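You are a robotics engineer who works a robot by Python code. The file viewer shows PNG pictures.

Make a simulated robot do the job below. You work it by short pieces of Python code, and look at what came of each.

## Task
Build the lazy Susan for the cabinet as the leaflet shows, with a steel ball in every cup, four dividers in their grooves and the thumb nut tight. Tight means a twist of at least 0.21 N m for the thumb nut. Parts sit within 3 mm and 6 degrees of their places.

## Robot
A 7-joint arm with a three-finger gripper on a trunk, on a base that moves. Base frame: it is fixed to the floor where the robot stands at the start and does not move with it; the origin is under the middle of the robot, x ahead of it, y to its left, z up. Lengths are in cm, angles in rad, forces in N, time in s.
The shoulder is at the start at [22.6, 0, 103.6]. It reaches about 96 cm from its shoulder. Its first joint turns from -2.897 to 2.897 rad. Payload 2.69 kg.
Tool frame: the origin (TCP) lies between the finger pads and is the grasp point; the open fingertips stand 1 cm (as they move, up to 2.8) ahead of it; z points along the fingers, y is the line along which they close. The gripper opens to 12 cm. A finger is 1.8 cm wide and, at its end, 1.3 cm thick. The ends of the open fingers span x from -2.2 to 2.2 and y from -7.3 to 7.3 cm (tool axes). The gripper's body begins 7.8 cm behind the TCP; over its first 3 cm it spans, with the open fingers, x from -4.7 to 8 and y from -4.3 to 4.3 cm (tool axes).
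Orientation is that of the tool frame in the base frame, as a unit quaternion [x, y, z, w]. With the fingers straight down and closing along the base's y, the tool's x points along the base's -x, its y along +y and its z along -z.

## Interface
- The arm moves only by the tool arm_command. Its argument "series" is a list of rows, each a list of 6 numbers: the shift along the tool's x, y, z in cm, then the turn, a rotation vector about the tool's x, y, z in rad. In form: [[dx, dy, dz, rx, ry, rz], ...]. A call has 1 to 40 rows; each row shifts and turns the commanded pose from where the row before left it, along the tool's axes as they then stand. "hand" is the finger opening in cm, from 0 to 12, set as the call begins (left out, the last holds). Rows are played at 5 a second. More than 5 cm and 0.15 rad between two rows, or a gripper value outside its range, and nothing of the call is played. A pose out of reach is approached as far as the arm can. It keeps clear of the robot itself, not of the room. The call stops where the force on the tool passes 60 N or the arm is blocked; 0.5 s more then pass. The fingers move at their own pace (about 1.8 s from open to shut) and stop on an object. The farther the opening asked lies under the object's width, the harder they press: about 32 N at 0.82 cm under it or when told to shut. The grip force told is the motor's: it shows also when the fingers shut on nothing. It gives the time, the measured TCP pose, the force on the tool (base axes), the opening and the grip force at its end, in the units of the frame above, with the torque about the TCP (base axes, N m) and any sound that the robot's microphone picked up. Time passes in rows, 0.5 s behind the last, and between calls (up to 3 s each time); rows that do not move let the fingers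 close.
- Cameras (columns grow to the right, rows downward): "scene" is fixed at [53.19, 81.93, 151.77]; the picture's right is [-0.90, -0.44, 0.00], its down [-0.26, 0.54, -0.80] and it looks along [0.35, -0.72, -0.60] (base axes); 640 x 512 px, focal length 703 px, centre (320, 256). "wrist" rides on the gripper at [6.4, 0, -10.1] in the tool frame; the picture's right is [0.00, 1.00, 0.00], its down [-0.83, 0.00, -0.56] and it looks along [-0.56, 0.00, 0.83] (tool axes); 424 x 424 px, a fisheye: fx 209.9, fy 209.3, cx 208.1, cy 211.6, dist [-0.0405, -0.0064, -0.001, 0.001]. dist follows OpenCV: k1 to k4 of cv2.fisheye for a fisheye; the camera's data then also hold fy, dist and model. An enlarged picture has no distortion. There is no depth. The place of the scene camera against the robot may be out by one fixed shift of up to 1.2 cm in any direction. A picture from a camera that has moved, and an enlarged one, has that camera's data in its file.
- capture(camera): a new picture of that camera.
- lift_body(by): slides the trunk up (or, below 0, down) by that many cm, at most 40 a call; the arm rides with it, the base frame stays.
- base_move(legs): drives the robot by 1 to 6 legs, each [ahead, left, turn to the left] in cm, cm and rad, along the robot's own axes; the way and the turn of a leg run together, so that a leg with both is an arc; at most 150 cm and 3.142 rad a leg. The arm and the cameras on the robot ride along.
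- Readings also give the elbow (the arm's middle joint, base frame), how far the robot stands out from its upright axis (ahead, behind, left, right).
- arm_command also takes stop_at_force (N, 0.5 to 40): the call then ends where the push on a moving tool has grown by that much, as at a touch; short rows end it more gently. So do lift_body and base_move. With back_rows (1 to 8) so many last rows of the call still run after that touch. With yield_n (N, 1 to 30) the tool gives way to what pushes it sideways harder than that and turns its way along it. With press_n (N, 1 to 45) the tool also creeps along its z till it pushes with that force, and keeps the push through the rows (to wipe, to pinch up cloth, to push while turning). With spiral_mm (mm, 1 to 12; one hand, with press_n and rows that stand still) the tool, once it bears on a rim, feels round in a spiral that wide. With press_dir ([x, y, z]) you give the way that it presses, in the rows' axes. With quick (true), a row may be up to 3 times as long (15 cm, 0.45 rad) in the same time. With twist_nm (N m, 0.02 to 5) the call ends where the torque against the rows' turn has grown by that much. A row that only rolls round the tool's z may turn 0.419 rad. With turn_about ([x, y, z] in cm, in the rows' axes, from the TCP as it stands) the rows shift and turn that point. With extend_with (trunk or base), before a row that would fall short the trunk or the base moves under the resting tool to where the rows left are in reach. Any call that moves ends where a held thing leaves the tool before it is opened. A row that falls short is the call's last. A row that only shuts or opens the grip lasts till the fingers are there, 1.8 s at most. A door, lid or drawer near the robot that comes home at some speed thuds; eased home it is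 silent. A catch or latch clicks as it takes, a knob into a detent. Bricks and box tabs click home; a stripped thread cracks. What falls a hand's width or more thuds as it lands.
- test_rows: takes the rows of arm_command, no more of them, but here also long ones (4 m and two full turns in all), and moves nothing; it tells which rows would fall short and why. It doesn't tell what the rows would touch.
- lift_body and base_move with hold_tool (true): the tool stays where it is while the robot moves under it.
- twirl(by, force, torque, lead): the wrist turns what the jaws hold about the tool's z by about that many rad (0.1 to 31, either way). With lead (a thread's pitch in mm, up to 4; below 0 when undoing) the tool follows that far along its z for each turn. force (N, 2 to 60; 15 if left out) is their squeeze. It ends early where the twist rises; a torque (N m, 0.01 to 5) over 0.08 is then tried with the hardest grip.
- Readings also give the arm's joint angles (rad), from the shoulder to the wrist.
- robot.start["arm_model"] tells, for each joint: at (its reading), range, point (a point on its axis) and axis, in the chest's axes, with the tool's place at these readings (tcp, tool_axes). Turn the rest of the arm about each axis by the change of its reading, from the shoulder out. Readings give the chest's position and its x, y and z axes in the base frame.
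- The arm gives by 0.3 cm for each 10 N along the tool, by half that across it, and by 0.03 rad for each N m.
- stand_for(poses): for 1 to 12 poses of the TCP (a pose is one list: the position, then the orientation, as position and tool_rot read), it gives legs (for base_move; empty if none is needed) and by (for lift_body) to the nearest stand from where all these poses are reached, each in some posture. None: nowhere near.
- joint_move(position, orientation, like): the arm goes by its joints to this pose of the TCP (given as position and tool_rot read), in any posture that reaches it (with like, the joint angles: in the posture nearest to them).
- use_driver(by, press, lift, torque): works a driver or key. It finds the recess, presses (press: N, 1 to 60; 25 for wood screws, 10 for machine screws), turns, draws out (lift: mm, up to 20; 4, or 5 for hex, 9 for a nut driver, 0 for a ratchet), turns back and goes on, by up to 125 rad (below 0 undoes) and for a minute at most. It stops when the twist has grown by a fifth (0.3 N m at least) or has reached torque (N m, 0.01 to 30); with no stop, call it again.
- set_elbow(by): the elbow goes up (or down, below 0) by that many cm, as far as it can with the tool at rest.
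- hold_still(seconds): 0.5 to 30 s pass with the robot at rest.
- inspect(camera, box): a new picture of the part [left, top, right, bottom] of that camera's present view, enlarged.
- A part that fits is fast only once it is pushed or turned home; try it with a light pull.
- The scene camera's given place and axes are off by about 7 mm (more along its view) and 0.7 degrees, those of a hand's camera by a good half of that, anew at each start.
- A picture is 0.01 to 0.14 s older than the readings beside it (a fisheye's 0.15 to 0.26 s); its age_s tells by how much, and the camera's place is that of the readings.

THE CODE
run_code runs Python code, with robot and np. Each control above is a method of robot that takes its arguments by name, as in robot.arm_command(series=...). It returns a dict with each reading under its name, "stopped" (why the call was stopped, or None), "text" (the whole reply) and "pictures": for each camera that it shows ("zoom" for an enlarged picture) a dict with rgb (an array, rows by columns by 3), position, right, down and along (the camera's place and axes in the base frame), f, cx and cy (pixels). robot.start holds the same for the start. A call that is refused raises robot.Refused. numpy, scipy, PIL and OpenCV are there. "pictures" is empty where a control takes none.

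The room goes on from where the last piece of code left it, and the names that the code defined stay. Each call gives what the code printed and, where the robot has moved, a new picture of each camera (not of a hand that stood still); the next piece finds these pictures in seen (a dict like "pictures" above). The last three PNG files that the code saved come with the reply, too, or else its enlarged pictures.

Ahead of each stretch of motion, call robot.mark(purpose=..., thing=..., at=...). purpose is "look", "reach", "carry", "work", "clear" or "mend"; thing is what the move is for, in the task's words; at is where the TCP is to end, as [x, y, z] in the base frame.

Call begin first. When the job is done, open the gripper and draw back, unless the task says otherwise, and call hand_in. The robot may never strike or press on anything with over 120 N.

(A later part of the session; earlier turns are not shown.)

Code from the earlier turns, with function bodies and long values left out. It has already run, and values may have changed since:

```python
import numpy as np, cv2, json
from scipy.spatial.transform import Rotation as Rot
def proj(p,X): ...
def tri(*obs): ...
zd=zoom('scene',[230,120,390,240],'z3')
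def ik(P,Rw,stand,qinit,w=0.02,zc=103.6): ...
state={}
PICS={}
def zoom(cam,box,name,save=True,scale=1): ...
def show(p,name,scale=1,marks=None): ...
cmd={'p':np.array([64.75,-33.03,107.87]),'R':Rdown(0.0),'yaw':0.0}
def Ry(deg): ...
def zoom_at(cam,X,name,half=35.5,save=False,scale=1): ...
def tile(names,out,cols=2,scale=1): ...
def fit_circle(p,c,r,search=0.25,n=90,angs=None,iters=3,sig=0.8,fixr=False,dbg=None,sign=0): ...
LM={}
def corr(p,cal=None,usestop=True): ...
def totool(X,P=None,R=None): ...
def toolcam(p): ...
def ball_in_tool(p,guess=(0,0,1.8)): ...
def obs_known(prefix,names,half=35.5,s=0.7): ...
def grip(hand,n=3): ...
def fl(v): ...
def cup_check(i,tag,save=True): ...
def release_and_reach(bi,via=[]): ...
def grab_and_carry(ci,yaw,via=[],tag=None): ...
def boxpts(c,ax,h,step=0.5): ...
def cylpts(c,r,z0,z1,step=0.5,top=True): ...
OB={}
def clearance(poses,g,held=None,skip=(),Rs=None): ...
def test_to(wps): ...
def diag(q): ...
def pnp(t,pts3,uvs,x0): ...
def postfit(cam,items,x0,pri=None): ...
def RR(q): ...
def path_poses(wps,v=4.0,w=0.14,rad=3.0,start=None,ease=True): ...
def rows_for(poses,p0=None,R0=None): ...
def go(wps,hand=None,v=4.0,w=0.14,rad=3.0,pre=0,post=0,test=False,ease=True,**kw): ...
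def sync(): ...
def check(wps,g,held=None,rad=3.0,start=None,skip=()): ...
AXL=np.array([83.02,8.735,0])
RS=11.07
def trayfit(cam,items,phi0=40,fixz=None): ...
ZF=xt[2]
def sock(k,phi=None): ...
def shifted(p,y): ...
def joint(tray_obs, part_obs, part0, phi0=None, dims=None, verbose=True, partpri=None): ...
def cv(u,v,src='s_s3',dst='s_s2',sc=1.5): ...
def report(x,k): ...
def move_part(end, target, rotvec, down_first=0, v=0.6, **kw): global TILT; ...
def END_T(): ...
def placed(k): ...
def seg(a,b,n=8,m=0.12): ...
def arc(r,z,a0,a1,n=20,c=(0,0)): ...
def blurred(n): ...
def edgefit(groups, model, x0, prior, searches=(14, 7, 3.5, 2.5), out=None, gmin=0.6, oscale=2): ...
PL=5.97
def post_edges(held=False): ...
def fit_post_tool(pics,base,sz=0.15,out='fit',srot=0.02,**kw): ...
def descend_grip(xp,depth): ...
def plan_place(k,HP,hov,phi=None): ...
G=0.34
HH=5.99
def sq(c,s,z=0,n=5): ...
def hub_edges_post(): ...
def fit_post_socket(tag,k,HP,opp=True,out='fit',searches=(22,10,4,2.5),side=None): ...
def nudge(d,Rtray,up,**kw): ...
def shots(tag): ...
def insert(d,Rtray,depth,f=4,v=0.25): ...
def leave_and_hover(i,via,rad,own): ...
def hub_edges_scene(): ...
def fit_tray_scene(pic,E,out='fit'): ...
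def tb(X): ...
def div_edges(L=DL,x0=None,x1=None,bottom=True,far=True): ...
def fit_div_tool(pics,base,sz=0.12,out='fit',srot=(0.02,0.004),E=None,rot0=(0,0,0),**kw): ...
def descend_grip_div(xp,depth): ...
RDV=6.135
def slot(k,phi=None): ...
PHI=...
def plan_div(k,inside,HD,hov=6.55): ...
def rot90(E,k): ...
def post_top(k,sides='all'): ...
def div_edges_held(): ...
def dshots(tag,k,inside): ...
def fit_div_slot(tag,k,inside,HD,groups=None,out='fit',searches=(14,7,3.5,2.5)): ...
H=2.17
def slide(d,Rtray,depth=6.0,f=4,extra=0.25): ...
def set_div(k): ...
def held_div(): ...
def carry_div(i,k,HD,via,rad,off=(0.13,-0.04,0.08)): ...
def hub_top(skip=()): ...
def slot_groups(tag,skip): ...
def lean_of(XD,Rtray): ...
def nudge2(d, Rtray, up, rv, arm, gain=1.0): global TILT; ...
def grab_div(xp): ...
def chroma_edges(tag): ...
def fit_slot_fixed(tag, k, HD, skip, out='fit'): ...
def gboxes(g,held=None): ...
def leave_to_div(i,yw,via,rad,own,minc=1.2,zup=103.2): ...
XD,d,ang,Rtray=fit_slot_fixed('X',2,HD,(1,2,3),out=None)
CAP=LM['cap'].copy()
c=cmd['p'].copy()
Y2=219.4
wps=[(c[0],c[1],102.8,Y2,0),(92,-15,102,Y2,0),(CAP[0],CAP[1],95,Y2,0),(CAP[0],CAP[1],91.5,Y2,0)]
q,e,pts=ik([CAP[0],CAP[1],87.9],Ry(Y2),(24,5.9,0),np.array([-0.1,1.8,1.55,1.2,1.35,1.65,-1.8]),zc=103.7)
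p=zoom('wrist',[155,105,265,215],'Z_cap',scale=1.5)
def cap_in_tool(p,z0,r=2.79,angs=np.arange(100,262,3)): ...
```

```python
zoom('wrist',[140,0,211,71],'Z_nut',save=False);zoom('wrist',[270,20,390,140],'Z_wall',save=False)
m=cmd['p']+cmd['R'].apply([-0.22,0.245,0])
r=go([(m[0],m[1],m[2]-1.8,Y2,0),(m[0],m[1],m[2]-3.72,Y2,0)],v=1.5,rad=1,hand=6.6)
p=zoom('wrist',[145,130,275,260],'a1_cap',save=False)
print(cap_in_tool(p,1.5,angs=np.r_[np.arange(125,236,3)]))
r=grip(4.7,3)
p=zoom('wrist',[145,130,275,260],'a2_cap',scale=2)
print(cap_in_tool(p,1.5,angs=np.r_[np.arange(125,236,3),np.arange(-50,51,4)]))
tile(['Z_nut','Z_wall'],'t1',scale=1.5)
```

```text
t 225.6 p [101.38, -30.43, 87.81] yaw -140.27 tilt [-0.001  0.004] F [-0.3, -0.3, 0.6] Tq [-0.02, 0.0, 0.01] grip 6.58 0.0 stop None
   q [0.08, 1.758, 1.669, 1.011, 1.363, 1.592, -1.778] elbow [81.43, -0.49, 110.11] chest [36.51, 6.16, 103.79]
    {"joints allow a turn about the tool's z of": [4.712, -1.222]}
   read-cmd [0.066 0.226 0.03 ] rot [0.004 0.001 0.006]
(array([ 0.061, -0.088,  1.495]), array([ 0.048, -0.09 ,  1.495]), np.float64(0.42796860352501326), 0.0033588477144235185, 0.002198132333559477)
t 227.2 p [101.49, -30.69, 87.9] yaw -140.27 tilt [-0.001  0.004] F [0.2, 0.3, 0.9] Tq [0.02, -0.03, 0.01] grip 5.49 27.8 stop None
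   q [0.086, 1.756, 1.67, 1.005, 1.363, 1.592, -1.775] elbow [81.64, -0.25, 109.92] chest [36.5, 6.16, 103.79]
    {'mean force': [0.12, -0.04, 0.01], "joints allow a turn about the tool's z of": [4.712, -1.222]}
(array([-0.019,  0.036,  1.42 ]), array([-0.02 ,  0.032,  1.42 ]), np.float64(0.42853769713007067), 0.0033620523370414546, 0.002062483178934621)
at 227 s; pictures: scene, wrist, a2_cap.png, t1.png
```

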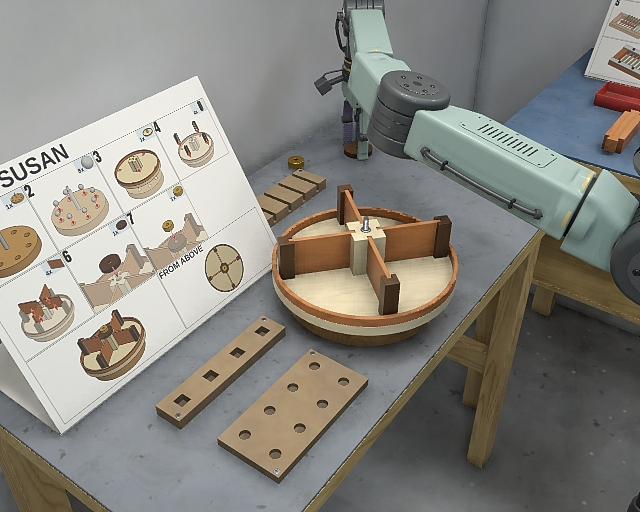

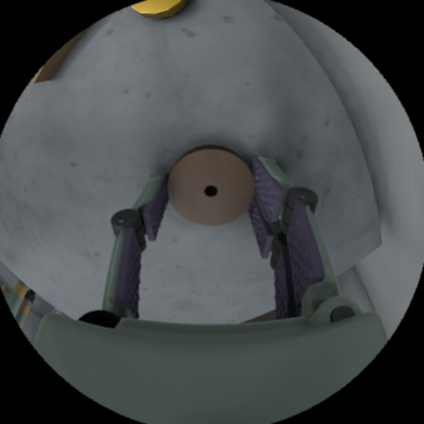

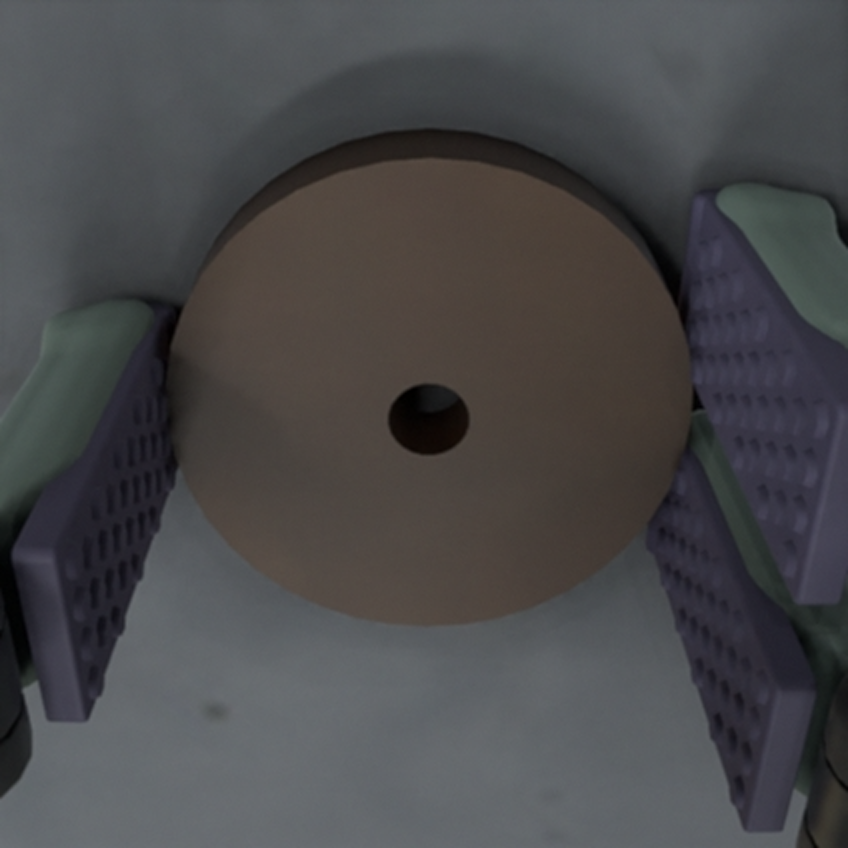

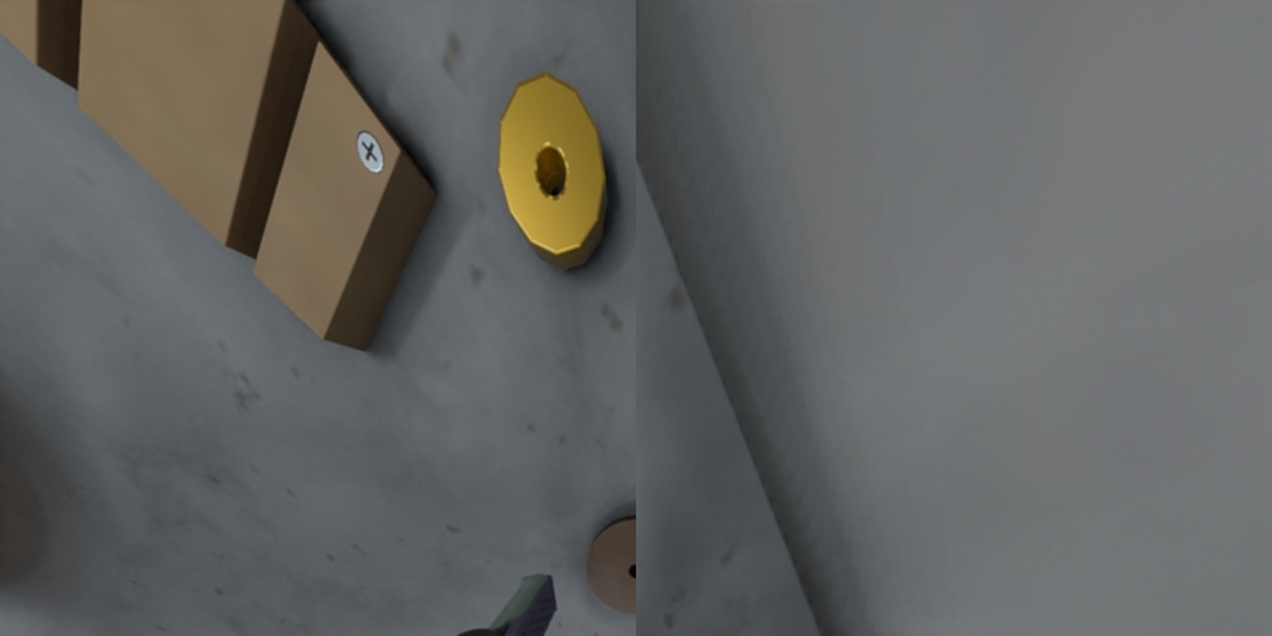

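```python
CAPT=np.array([-0.02,0.034,1.45]);c=cmd['p'].copy()
tg=AXL-Ry(Y2).apply([CAPT[0],CAPT[1],0])-[0.08,0.05,0]
wps=[(c[0],c[1],94,Y2,0),(93,-14,103.3,Y2,0),(tg[0],tg[1],103.6,Y2,0),(tg[0],tg[1],102.1,Y2,0)]
k=check(wps,5.5,held=((-2.8,2.8),(-2.8,2.8),(1.4,2.5)),rad=[3,5,1.0]);go(wps,rad=[3,5,1.0],test=True)
robot.mark(purpose='carry',thing='cap',at=fl([tg[0],tg[1],99.5]))
r=go(wps,v=3.3,rad=[3,5,1.0])
def cshots(tag):
    zoom('wrist',[145,130,275,260],tag+'a',save=False)
    zoom_at('wrist',sock(3)+[0,0,6],tag+'c');zoom_at('wrist',sock(1)+[0,0,6],tag+'d');zoom_at('wrist',sock(0)+[0,0,6],tag+'e')
cshots('b1');tile(['b1a','b1c','b1d','b1e'],'t1')
zoom('scene',[325,180,415,252],'b1s',scale=1.5)
```

```text
clear {'axle': (0.7, [82.9, 8.7, 102.1, 219.4, 0.0]), 'hub': (2.7, [82.9, 8.7, 102.1, 219.4, 0.0]), 'set3': (3.9, [89.3, -5.6, 103.4, 219.4, 0.0]), 'dv0': (2.8, [82.9, 8.7, 102.1, 219.4, 0.0]), 'dv3': (2.8, [82.9, 8.7, 102.1, 219.4, 0.0]), 'dv1': (2.8, [82.9, 8.7, 102.1, 219.4, 0.0]), 'dv2': (2.8, [82.9, 8.7, 102.1, 219.4, 0.0])}
16 rows every row is in reach
t 231.2 p [82.8, 8.8, 102.11] yaw -140.38 tilt [0.001 0.004] F [0.3, -0.2, -0.3] Tq [0.01, 0.0, -0.03] grip 5.49 26.8 stop None
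   q [-1.203, 1.88, 1.112, 2.079, 1.072, 1.796, -1.698] elbow [61.76, 36.37, 115.94] chest [36.46, 6.03, 103.45]
    {"joints allow a turn about the tool's z of": [4.712, -0.873]}
   read-cmd [-0.134  0.076  0.01 ] rot [ 0.004 -0.001  0.004]
at 231 s; pictures: scene, wrist, t1.png, b1s.png
```

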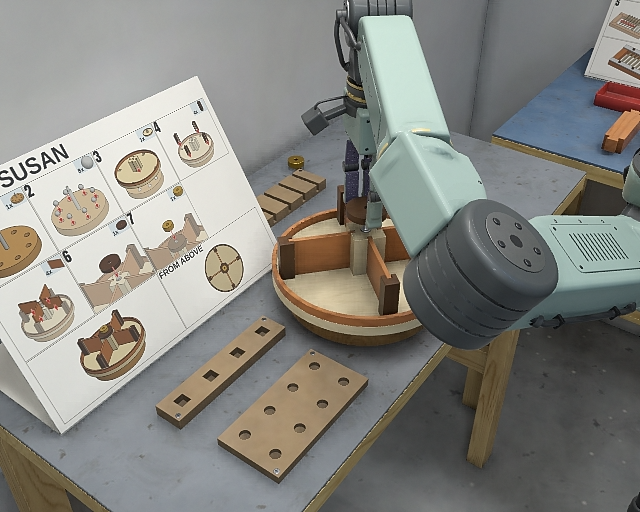

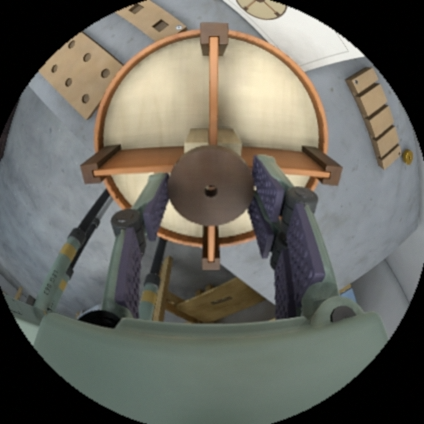

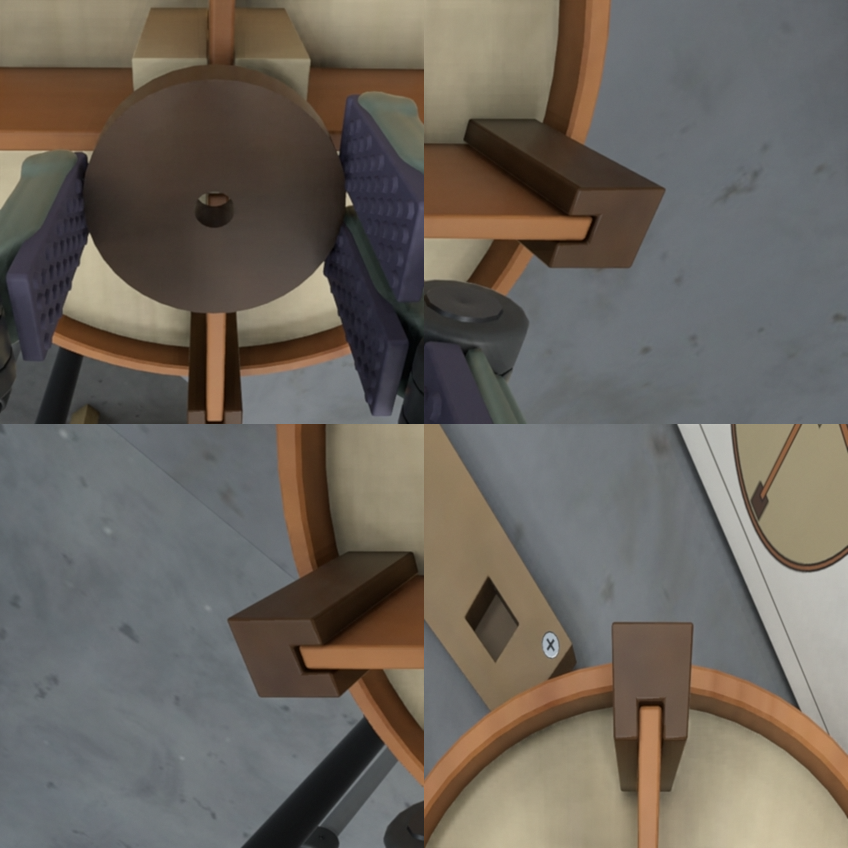

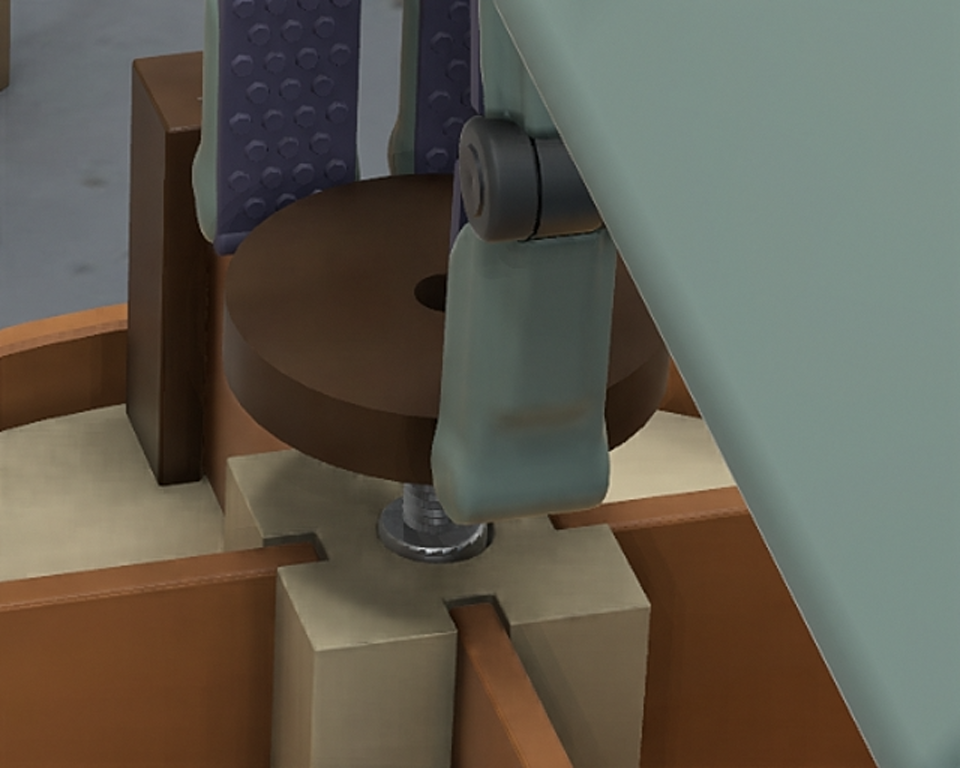

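```python
def post_top_full(k):
    a=0.985;z=PL
    return rot90(np.vstack([seg((RS+a,-a,z),(RS+a,a,z),8),seg((RS-a,-a,z),(RS+a,-a,z),8),seg((RS-a,a,z),(RS+a,a,z),8)]),k)
def fit_tray_tool(groups,k=0,out='fit',searches=(16,8,4,2.5)):
    Rs=Rot.from_euler('z',PHI+90*k,degrees=True);Rt=state['R'].inv()*Rs
    ref=np.array([0,0,HH]);t0=totool(AXL+[0,0,ZF+HH])
    def model(x):
        R=Rot.from_rotvec(x[3:6])*Rt
        return {g[0]:toolcam(PICS[g[0]]) for g in groups},{'tray':(R,x[:3]-R.apply(ref))}
    x,sd=edgefit(groups,model,np.r_[t0,0,0,0],lambda x:np.r_[(x[:3]-t0)/0.3,x[3:5]/0.004,x[5]/0.03],searches=searches,out=out,oscale=1.5)
    R=model(x)[1]['tray'][0];print('hub top in tool',x,sd,'from readings',t0);return x,R
hubnear=np.vstack([seg((H,-H,HH),(H,-1.3,HH),5),seg((H,H,HH),(H,1.3,HH),5),seg((H,-H,0),(H,-G-.1,0),5),seg((H,H,0),(H,G+.1,0),5),seg((H,-H,0),(H,-H,HH),8),seg((H,H,0),(H,H,HH),8),seg((H,H,HH),(1.2,H,HH),4),seg((H,-H,HH),(1.2,-H,HH),4)])
def cap_groups(tag): return [(tag+'a','tray',hubnear),(tag+'c','tray',post_top_full(3)),(tag+'d','tray',post_top_full(1)),(tag+'e','tray',post_top_full(0))]
xt,Rtr=fit_tray_tool(cap_groups('b1'))
cc=cap_in_tool(PICS['b1a'],1.45,angs=np.r_[np.arange(125,236,3),np.arange(-50,51,4)]);print(cc)
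# axle against hub, from the last view straight down on it
t=toolcam(PICS['Xa']);Rs=PICS['Xa']['R'].inv()*Rot.from_euler('z',PHI+180,degrees=True);Rx=Rot.from_rotvec(XD[3:6])*Rs;hubc=XD[:3]-Rx.apply([RDV,0,0])
ac,ar,ae=fit_circle(t,hubc+Rx.apply([0,0,1.95]),0.3,search=0.08);print('axle tip - hub centre (tool axes)',ac-hubc-Rx.apply([0,0,1.95]),ar,ae)
cs=corr(PICS['b1s']);print('scene: cap',fit_circle(cs,np.array([82.85,8.75,100.65]),2.79,search=0.3,angs=np.arange(-60,100,3)))
```

```text
edges 112 of 116 median res 0.43
hub top in tool [-0.079  0.227  5.204  0.002  0.004 -0.007] [0.009 0.009 0.012 0.001 0.003 0.001] from readings [0.112 0.206 5.086]
(array([0.392, 0.06 , 0.909]), array([0.237, 0.024, 0.909]), np.float64(0.3998730831121546), 0.01868795301630488, 0.008861111174058939)
axle tip - hub centre (tool axes) [ 0.015 -0.038  0.   ] 0.29965826257916195 0.002464944146809339
scene: cap (array([ 82.905,   8.815, 100.65 ]), np.float64(2.818063322848487), 0.00724582919399519)
at 231 s; pictures: fit.png
```

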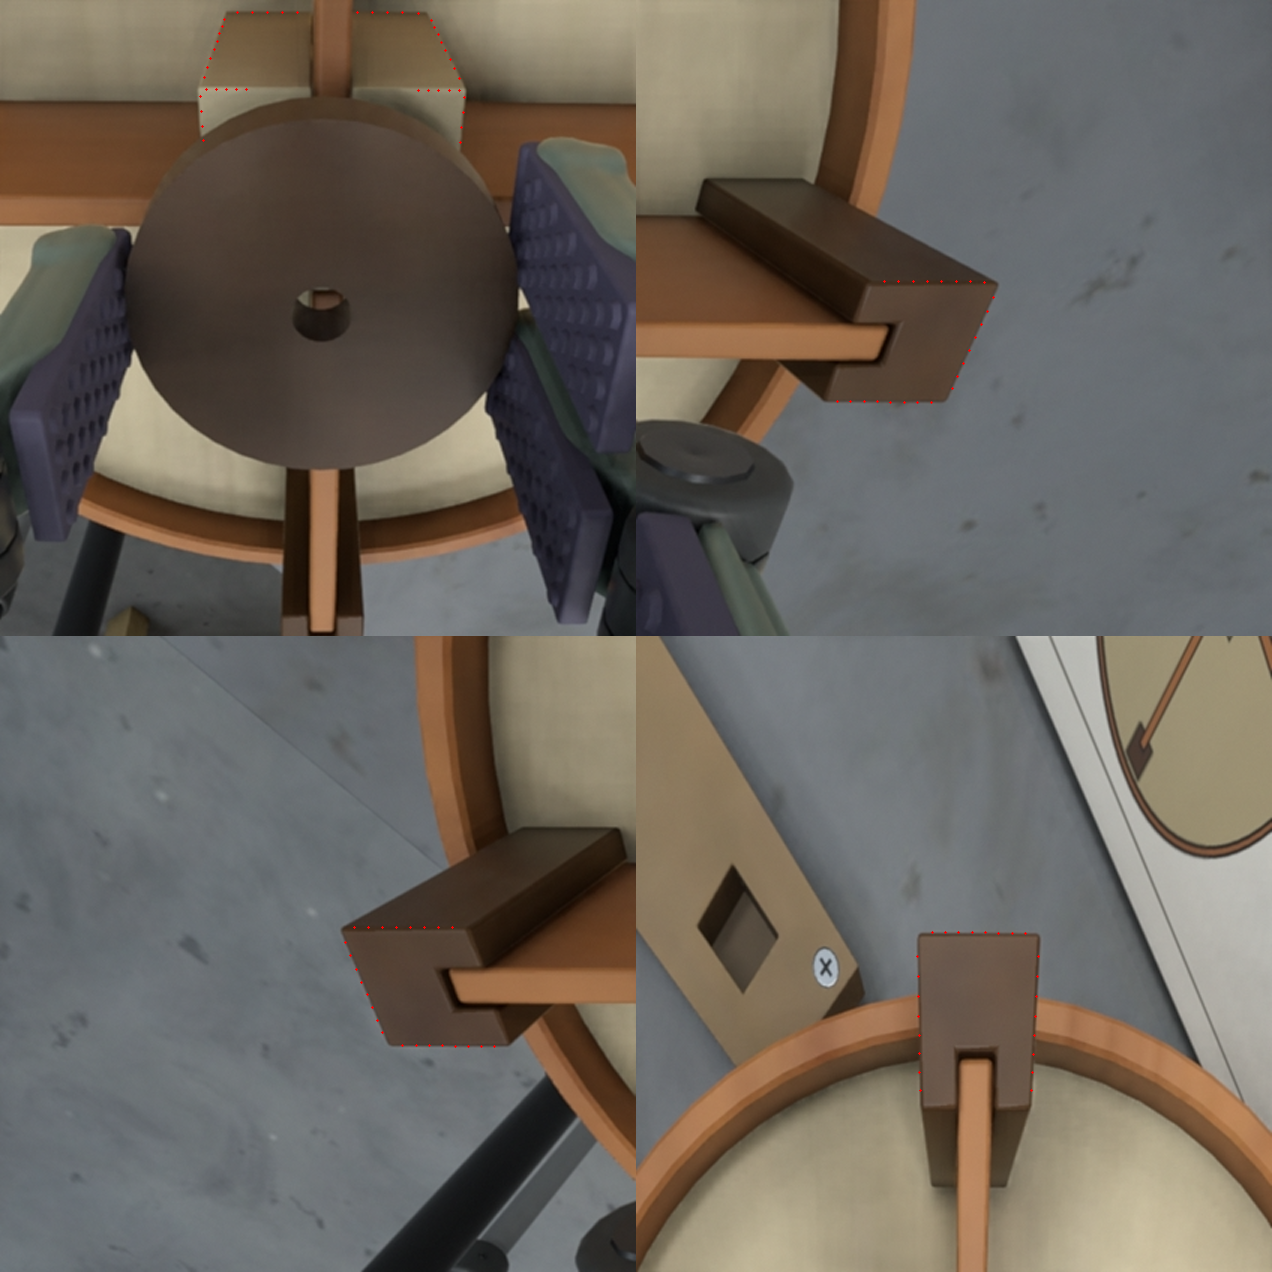

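```python
import inspect as _i
robot.mark(purpose='carry',thing='cap',at=[83.0,8.6,99.5])
sh=cmd['R'].apply([-0.04,0.16,0]);print(sh)
p=cmd['p']+sh;p[2]-=0.55
r=go([(*p,219.4,0)],v=0.4)
cshots('b2');xt,Rtr=fit_tray_tool(cap_groups('b2'))
zoom('scene',[325,180,415,252],'b2s');show(PICS['b2a'],'b2a')
```

```text
[ 0.071 -0.149  0.   ]
t 232.2 p [83.06, 8.83, 101.58] yaw -140.38 tilt [0.003 0.003] F [0.4, 1.0, -0.1] Tq [-0.02, -0.01, -0.02] grip 5.49 27.7 stop None
   q [-1.199, 1.874, 1.122, 2.086, 1.08, 1.785, -1.702] elbow [61.99, 36.41, 115.93] chest [36.46, 6.03, 103.45]
    {"joints allow a turn about the tool's z of": [4.712, -0.873]}
   read-cmd [0.055 0.255 0.03 ] rot [ 0.003 -0.003  0.004]
edges 114 of 116 median res 0.44
hub top in tool [-0.02   0.038  4.686 -0.     0.003 -0.007] [0.009 0.008 0.011 0.001 0.002 0.001] from readings [-0.112  0.05   4.556]
at 232 s; pictures: scene, wrist, fit.png, b2s.png, b2a.png
```

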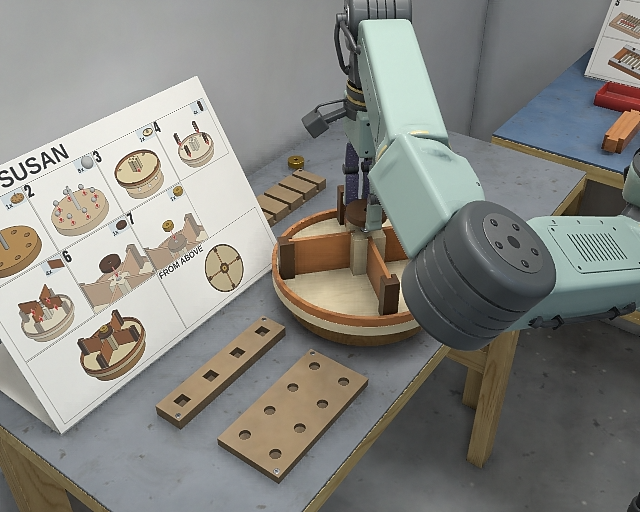

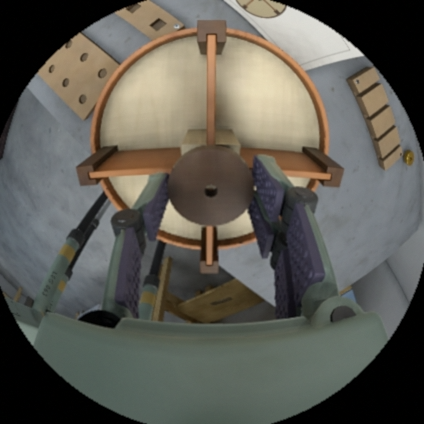

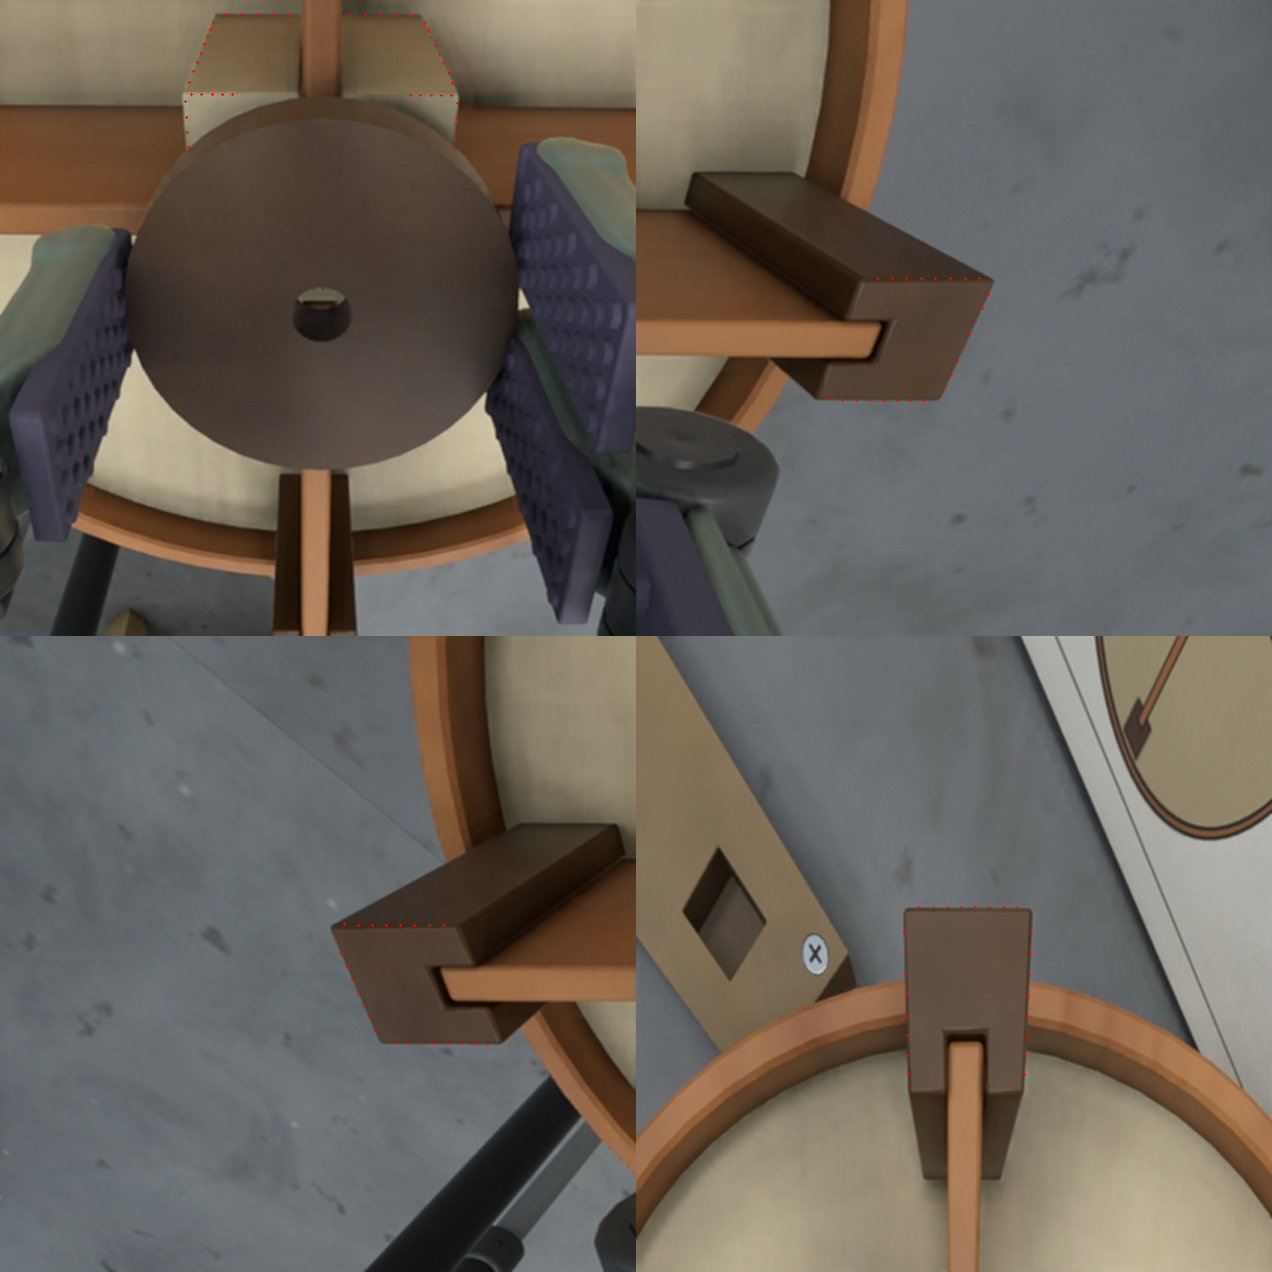

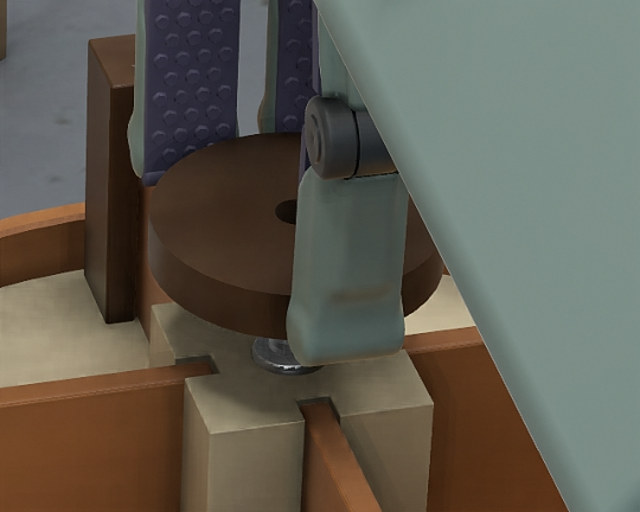

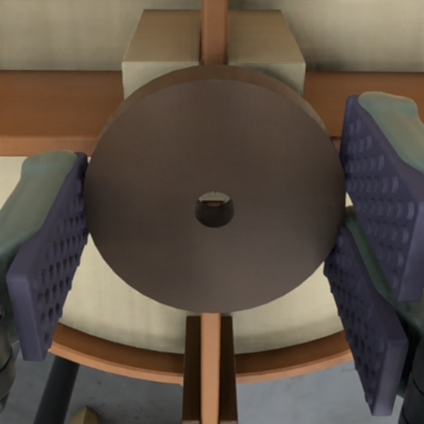

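```python
p=cmd['p'].copy();p[2]-=2.2
r=go([(*p,219.4,0)],v=0.25,stop_at_force=4)
cshots('b3');xt,Rtr=fit_tray_tool(cap_groups('b3'))
zoom('scene',[325,180,415,252],'b3s');show(PICS['b3a'],'b3a')
```

```text
t 235.0 p [83.1, 8.63, 99.66] yaw -140.38 tilt [0.003 0.003] F [0.6, -0.6, 0.0] Tq [0.01, 0.0, 0.03] grip 5.49 27.0 stop stopped in row 11: the force on the tool changed by as much as was asked; the commanded pose now lies on the row's line, as far along as the tool got
   q [-1.204, 1.852, 1.159, 2.117, 1.114, 1.758, -1.707] elbow [61.98, 36.54, 114.86] chest [36.45, 6.03, 103.45]
    {"joints allow a turn about the tool's z of": [4.712, -1.047], 'stopped in row 11': "the force on the tool changed by as much as was asked; the commanded pose now lies on the row's line, as far along as the tool got"}
edges 109 of 116 median res 0.37
hub top in tool [-0.055  0.004  2.554 -0.     0.004 -0.007] [0.009 0.008 0.009 0.001 0.002 0.001] from readings [-0.006 -0.131  2.636]
at 235 s; pictures: scene, wrist, fit.png, b3s.png, b3a.png
```

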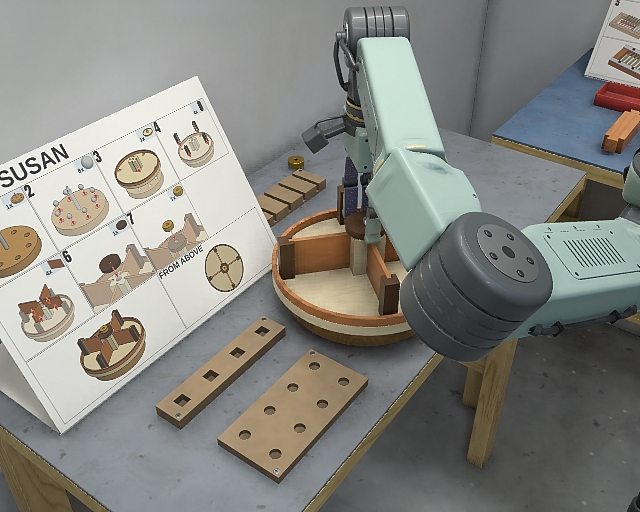

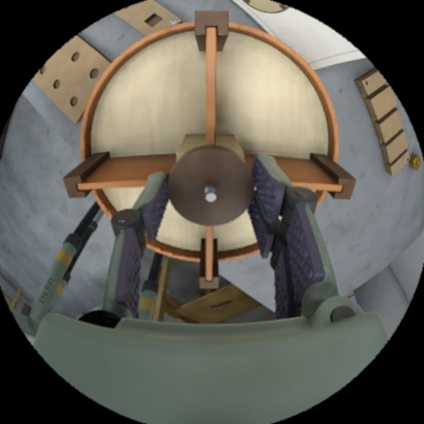

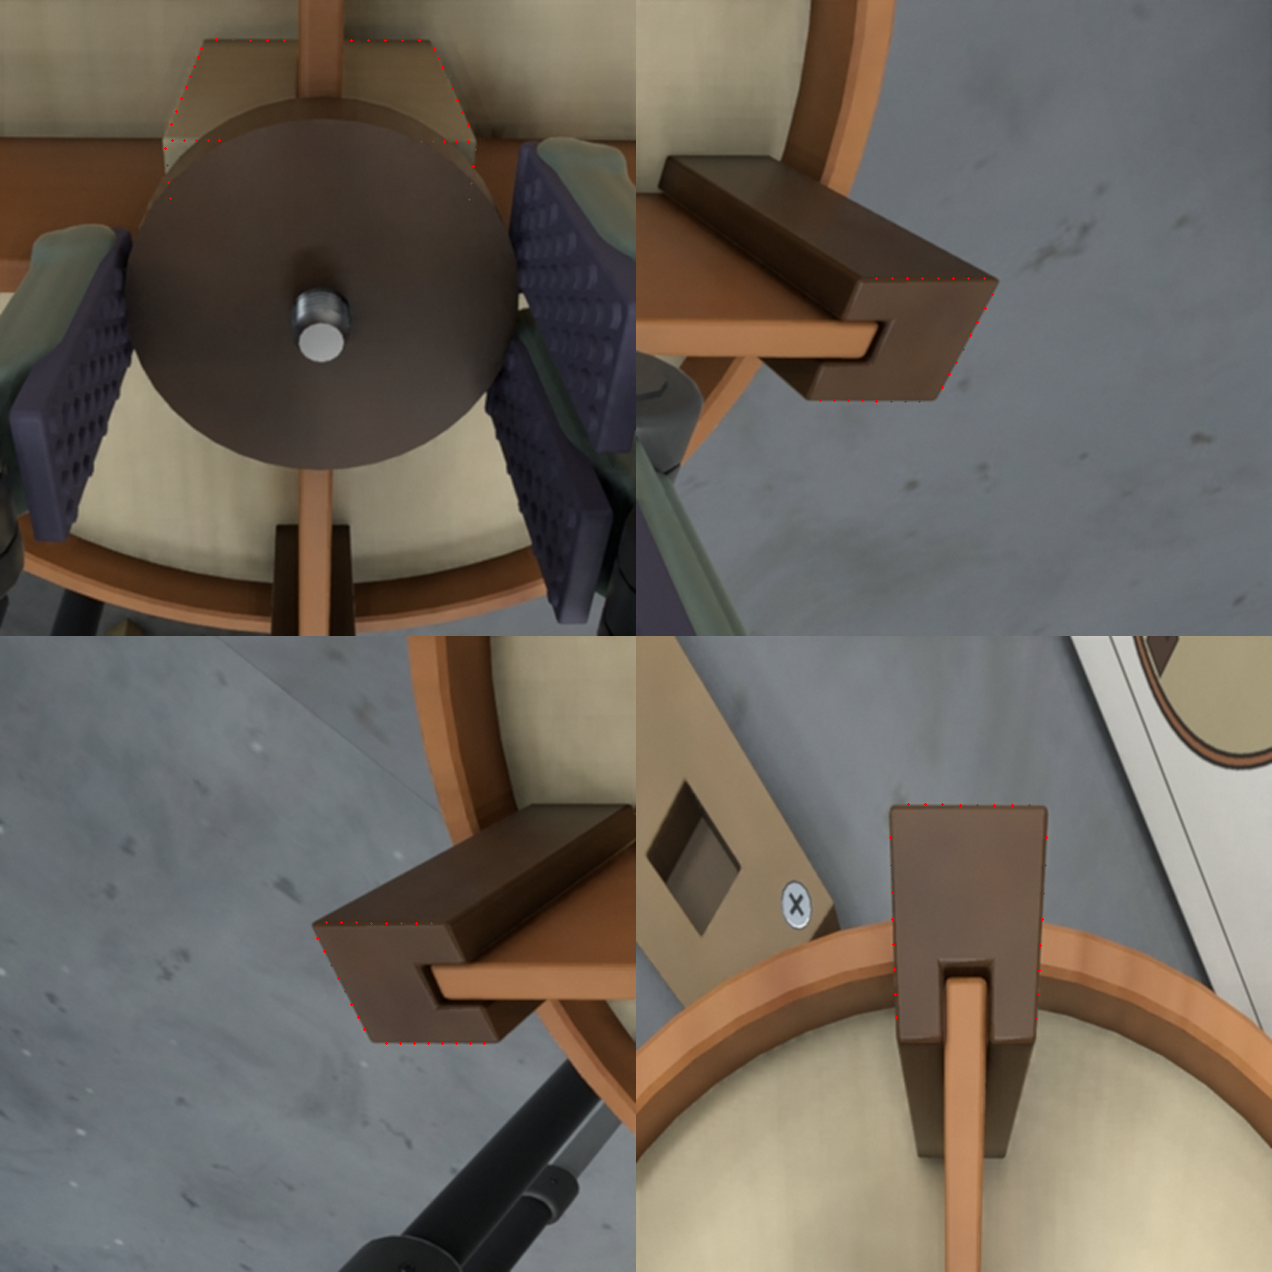

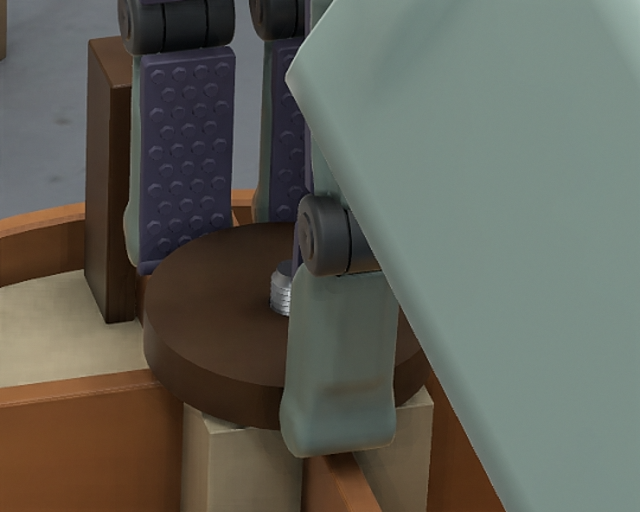

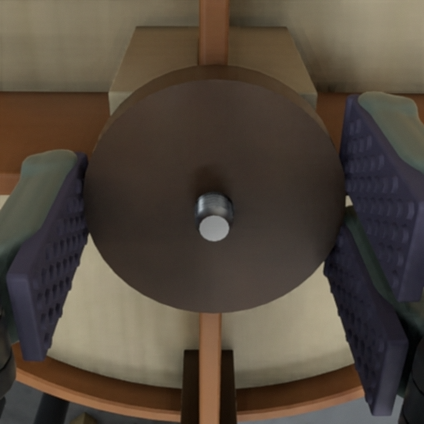

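```python
NUT=np.array([109.4,-20.0,86.8])
p=zoom_at('scene',NUT,'nut_s',half=16,save=True,scale=1.5)
p=zoom_at('wrist',NUT,'nut_w',save=False)
print([k for k in PICS if 'nut' in k.lower()])
for k in ['N_nut','Z_nut','nut_w']:
    print(k,PICS[k]['tcp'],PICS[k]['position'],PICS[k]['rgb'].shape,PICS[k]['f'])
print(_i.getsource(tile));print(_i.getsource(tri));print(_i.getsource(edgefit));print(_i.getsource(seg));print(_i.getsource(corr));print(OB)
tile(['N_nut','Z_nut','nut_w'],'nuts') if False else None
```

```text
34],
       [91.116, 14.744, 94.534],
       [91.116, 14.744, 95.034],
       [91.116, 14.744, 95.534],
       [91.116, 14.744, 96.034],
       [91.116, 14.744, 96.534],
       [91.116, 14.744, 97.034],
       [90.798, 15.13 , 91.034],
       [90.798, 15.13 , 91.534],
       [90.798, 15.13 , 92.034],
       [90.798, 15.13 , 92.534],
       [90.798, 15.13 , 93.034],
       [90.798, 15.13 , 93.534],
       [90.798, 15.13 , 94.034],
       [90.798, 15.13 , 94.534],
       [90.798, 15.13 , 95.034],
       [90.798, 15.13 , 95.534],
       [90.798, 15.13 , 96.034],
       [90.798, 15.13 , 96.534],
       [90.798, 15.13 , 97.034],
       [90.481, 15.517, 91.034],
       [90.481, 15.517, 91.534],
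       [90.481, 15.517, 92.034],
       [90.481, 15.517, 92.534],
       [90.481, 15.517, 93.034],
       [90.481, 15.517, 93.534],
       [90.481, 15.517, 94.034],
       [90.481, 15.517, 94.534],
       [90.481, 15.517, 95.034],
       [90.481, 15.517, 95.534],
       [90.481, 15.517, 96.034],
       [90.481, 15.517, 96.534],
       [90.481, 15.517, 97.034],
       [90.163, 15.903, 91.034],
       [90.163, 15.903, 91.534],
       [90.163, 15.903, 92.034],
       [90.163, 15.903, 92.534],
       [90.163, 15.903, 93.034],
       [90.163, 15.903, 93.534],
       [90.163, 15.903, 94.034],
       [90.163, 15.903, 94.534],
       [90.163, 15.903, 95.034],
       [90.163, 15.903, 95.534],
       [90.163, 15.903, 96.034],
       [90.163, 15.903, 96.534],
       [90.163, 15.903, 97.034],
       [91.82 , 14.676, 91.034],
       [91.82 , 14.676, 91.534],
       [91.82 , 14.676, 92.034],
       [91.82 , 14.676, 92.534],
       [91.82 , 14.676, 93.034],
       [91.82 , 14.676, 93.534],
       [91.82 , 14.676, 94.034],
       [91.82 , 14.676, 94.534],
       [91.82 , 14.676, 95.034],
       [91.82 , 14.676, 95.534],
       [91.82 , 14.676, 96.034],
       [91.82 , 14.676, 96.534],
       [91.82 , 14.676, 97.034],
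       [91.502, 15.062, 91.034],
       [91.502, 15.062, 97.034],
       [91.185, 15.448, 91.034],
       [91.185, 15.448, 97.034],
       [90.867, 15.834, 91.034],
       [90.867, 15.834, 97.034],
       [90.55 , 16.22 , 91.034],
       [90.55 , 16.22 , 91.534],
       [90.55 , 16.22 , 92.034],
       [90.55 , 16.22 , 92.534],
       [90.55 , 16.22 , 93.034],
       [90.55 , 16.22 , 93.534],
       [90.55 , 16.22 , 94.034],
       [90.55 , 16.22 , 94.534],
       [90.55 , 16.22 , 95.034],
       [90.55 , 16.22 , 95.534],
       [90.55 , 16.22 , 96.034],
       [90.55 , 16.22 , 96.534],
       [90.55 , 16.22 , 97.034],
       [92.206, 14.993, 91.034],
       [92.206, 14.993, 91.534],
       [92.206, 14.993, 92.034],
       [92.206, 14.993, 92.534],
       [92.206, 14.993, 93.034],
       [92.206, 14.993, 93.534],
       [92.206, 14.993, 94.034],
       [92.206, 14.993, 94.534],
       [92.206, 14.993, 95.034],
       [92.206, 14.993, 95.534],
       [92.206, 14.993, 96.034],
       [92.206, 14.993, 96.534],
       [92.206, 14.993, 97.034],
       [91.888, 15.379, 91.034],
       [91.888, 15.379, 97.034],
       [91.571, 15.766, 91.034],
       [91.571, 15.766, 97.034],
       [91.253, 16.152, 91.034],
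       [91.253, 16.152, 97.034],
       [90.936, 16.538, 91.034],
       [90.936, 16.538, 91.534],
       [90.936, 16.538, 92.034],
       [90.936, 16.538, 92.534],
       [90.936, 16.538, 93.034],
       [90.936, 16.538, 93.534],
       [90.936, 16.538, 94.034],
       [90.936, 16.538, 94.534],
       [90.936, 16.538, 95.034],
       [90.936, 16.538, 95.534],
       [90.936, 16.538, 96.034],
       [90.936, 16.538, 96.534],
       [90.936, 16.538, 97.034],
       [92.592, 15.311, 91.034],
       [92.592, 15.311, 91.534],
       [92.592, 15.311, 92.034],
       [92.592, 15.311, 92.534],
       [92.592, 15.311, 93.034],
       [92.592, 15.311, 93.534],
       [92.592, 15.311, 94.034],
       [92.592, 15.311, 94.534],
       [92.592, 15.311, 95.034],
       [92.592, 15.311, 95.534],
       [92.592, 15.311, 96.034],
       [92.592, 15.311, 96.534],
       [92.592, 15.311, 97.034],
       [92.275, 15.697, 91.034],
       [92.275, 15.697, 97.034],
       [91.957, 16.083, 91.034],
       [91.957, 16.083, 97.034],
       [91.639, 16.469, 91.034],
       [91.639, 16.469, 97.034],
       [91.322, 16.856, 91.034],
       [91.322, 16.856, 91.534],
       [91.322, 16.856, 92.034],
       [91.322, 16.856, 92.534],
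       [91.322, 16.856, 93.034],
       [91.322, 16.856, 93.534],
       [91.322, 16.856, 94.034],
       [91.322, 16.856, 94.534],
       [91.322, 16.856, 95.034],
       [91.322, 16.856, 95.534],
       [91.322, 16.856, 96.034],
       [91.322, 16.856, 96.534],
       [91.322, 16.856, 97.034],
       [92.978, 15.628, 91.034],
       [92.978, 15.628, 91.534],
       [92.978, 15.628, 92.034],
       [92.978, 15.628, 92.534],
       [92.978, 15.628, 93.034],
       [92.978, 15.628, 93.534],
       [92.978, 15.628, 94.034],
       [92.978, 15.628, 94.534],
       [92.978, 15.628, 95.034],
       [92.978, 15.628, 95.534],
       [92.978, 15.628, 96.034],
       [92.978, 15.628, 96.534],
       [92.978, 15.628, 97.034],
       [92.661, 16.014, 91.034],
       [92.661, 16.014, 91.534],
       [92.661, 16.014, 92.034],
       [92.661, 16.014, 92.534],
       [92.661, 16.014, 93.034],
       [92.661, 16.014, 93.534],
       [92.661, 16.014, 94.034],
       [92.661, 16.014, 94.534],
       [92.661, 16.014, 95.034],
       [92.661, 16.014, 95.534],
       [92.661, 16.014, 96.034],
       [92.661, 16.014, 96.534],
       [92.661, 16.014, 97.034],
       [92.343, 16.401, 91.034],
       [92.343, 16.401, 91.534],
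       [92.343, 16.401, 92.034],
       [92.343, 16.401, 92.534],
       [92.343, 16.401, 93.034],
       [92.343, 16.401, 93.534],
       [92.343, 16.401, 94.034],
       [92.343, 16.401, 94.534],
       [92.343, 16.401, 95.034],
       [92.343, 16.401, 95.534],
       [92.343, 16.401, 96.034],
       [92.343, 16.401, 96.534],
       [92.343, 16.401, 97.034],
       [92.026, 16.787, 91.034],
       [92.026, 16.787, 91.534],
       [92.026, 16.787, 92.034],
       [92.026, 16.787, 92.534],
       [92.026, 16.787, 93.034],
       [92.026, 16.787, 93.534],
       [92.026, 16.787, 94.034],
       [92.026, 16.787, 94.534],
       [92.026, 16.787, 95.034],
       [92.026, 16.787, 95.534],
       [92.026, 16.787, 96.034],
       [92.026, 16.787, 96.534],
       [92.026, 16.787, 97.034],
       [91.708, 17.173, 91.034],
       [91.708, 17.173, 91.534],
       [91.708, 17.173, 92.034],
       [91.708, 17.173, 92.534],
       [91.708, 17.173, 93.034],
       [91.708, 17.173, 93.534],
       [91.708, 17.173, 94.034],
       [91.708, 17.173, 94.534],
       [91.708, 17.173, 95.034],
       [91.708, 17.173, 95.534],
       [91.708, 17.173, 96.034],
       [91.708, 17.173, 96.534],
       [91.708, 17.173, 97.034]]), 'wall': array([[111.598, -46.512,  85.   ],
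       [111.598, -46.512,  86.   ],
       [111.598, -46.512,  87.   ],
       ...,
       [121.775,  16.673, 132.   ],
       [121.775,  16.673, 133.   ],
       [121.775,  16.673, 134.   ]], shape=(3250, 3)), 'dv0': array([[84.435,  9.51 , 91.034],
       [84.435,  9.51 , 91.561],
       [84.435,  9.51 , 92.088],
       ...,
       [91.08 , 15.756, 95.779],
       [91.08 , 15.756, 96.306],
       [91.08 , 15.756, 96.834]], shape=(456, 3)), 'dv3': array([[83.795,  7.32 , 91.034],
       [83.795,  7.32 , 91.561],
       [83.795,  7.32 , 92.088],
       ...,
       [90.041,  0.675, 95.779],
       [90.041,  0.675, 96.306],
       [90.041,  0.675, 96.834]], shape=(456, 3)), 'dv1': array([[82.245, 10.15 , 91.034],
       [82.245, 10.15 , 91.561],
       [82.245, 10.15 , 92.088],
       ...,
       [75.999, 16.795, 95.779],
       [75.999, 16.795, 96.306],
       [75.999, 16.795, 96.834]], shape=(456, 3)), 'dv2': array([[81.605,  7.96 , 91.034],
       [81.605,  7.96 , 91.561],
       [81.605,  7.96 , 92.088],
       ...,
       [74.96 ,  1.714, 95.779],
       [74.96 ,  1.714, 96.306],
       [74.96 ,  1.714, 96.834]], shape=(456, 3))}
at 235 s; pictures: nut_s.png
```

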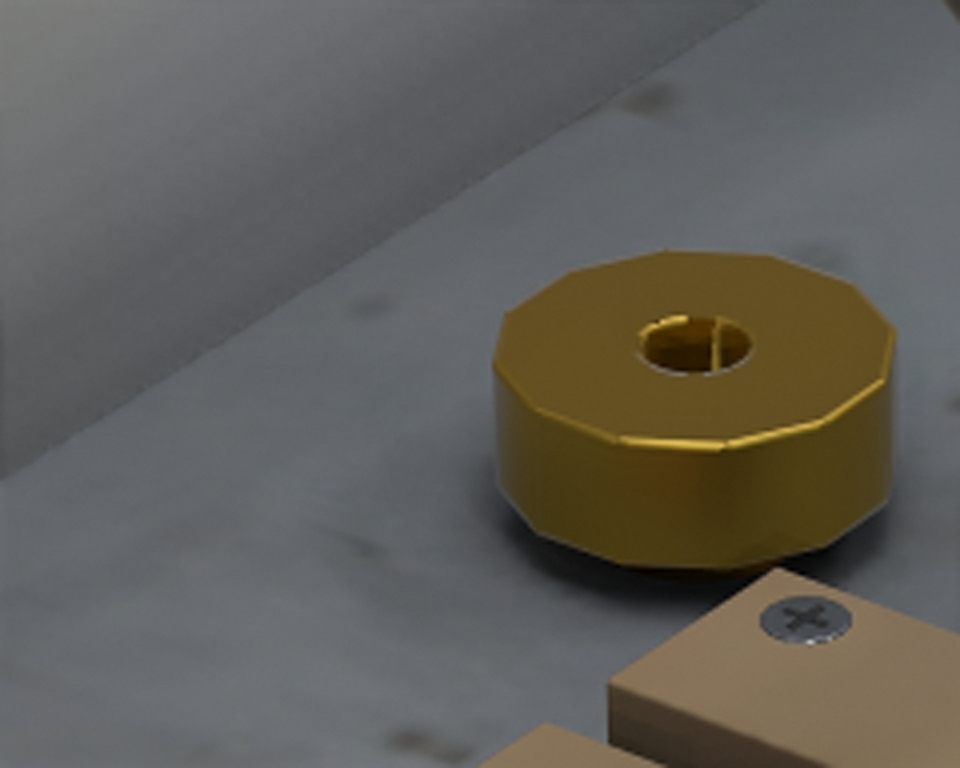

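```python
print([k for k in PICS if 'nut' in k.lower()])
for k in ['N_nut','Z_nut','nut_w']:
    print(k,PICS[k]['tcp'],PICS[k]['position'],PICS[k]['rgb'].shape,PICS[k]['f'])
print(list(OB))
from PIL import Image
def cropat(k,X,half=60,out=480,gamma=0.7):
    p=corr(PICS[k]);u,v=proj(p,X)[0];im=Image.fromarray((255*(PICS[k]['rgb']/255.)**gamma).astype(np.uint8))
    return im.transform((out,out),Image.EXTENT,(u+.5-half,v+.5-half,u+.5+half,v+.5+half),Image.BICUBIC)
W=Image.new('RGB',(1440,480))
for i,k in enumerate(['N_nut','Z_nut','nut_w']):
    p=corr(PICS[k]);d=np.linalg.norm(p['position']-NUT);W.paste(cropat(k,NUT,half=3.5*p['f']/d),(480*i,0))
W.save('nuts.png')
```

```text
['i_nut', 'J_nut', 'N_nut', 'V_nut', 'V_nut2', 'Z_nut', 'nut_s', 'nut_w']
N_nut [105.14  -9.88  91.61] [ 98.74  -8.86 101.91] (424, 424, 3) 934.4
Z_nut [101.22 -30.16  91.61] [106.28 -26.22 101.84] (424, 424, 3) 195.5
nut_w [83.1   8.63 99.66] [ 87.87  12.69 109.87] (424, 424, 3) 204.8
['axle', 'leaflet', 'tray', 'hub', 'set3', 'set2', 'set1', 'set0', 'wall', 'dv0', 'dv3', 'dv1', 'dv2']
at 235 s; pictures: nuts.png
```

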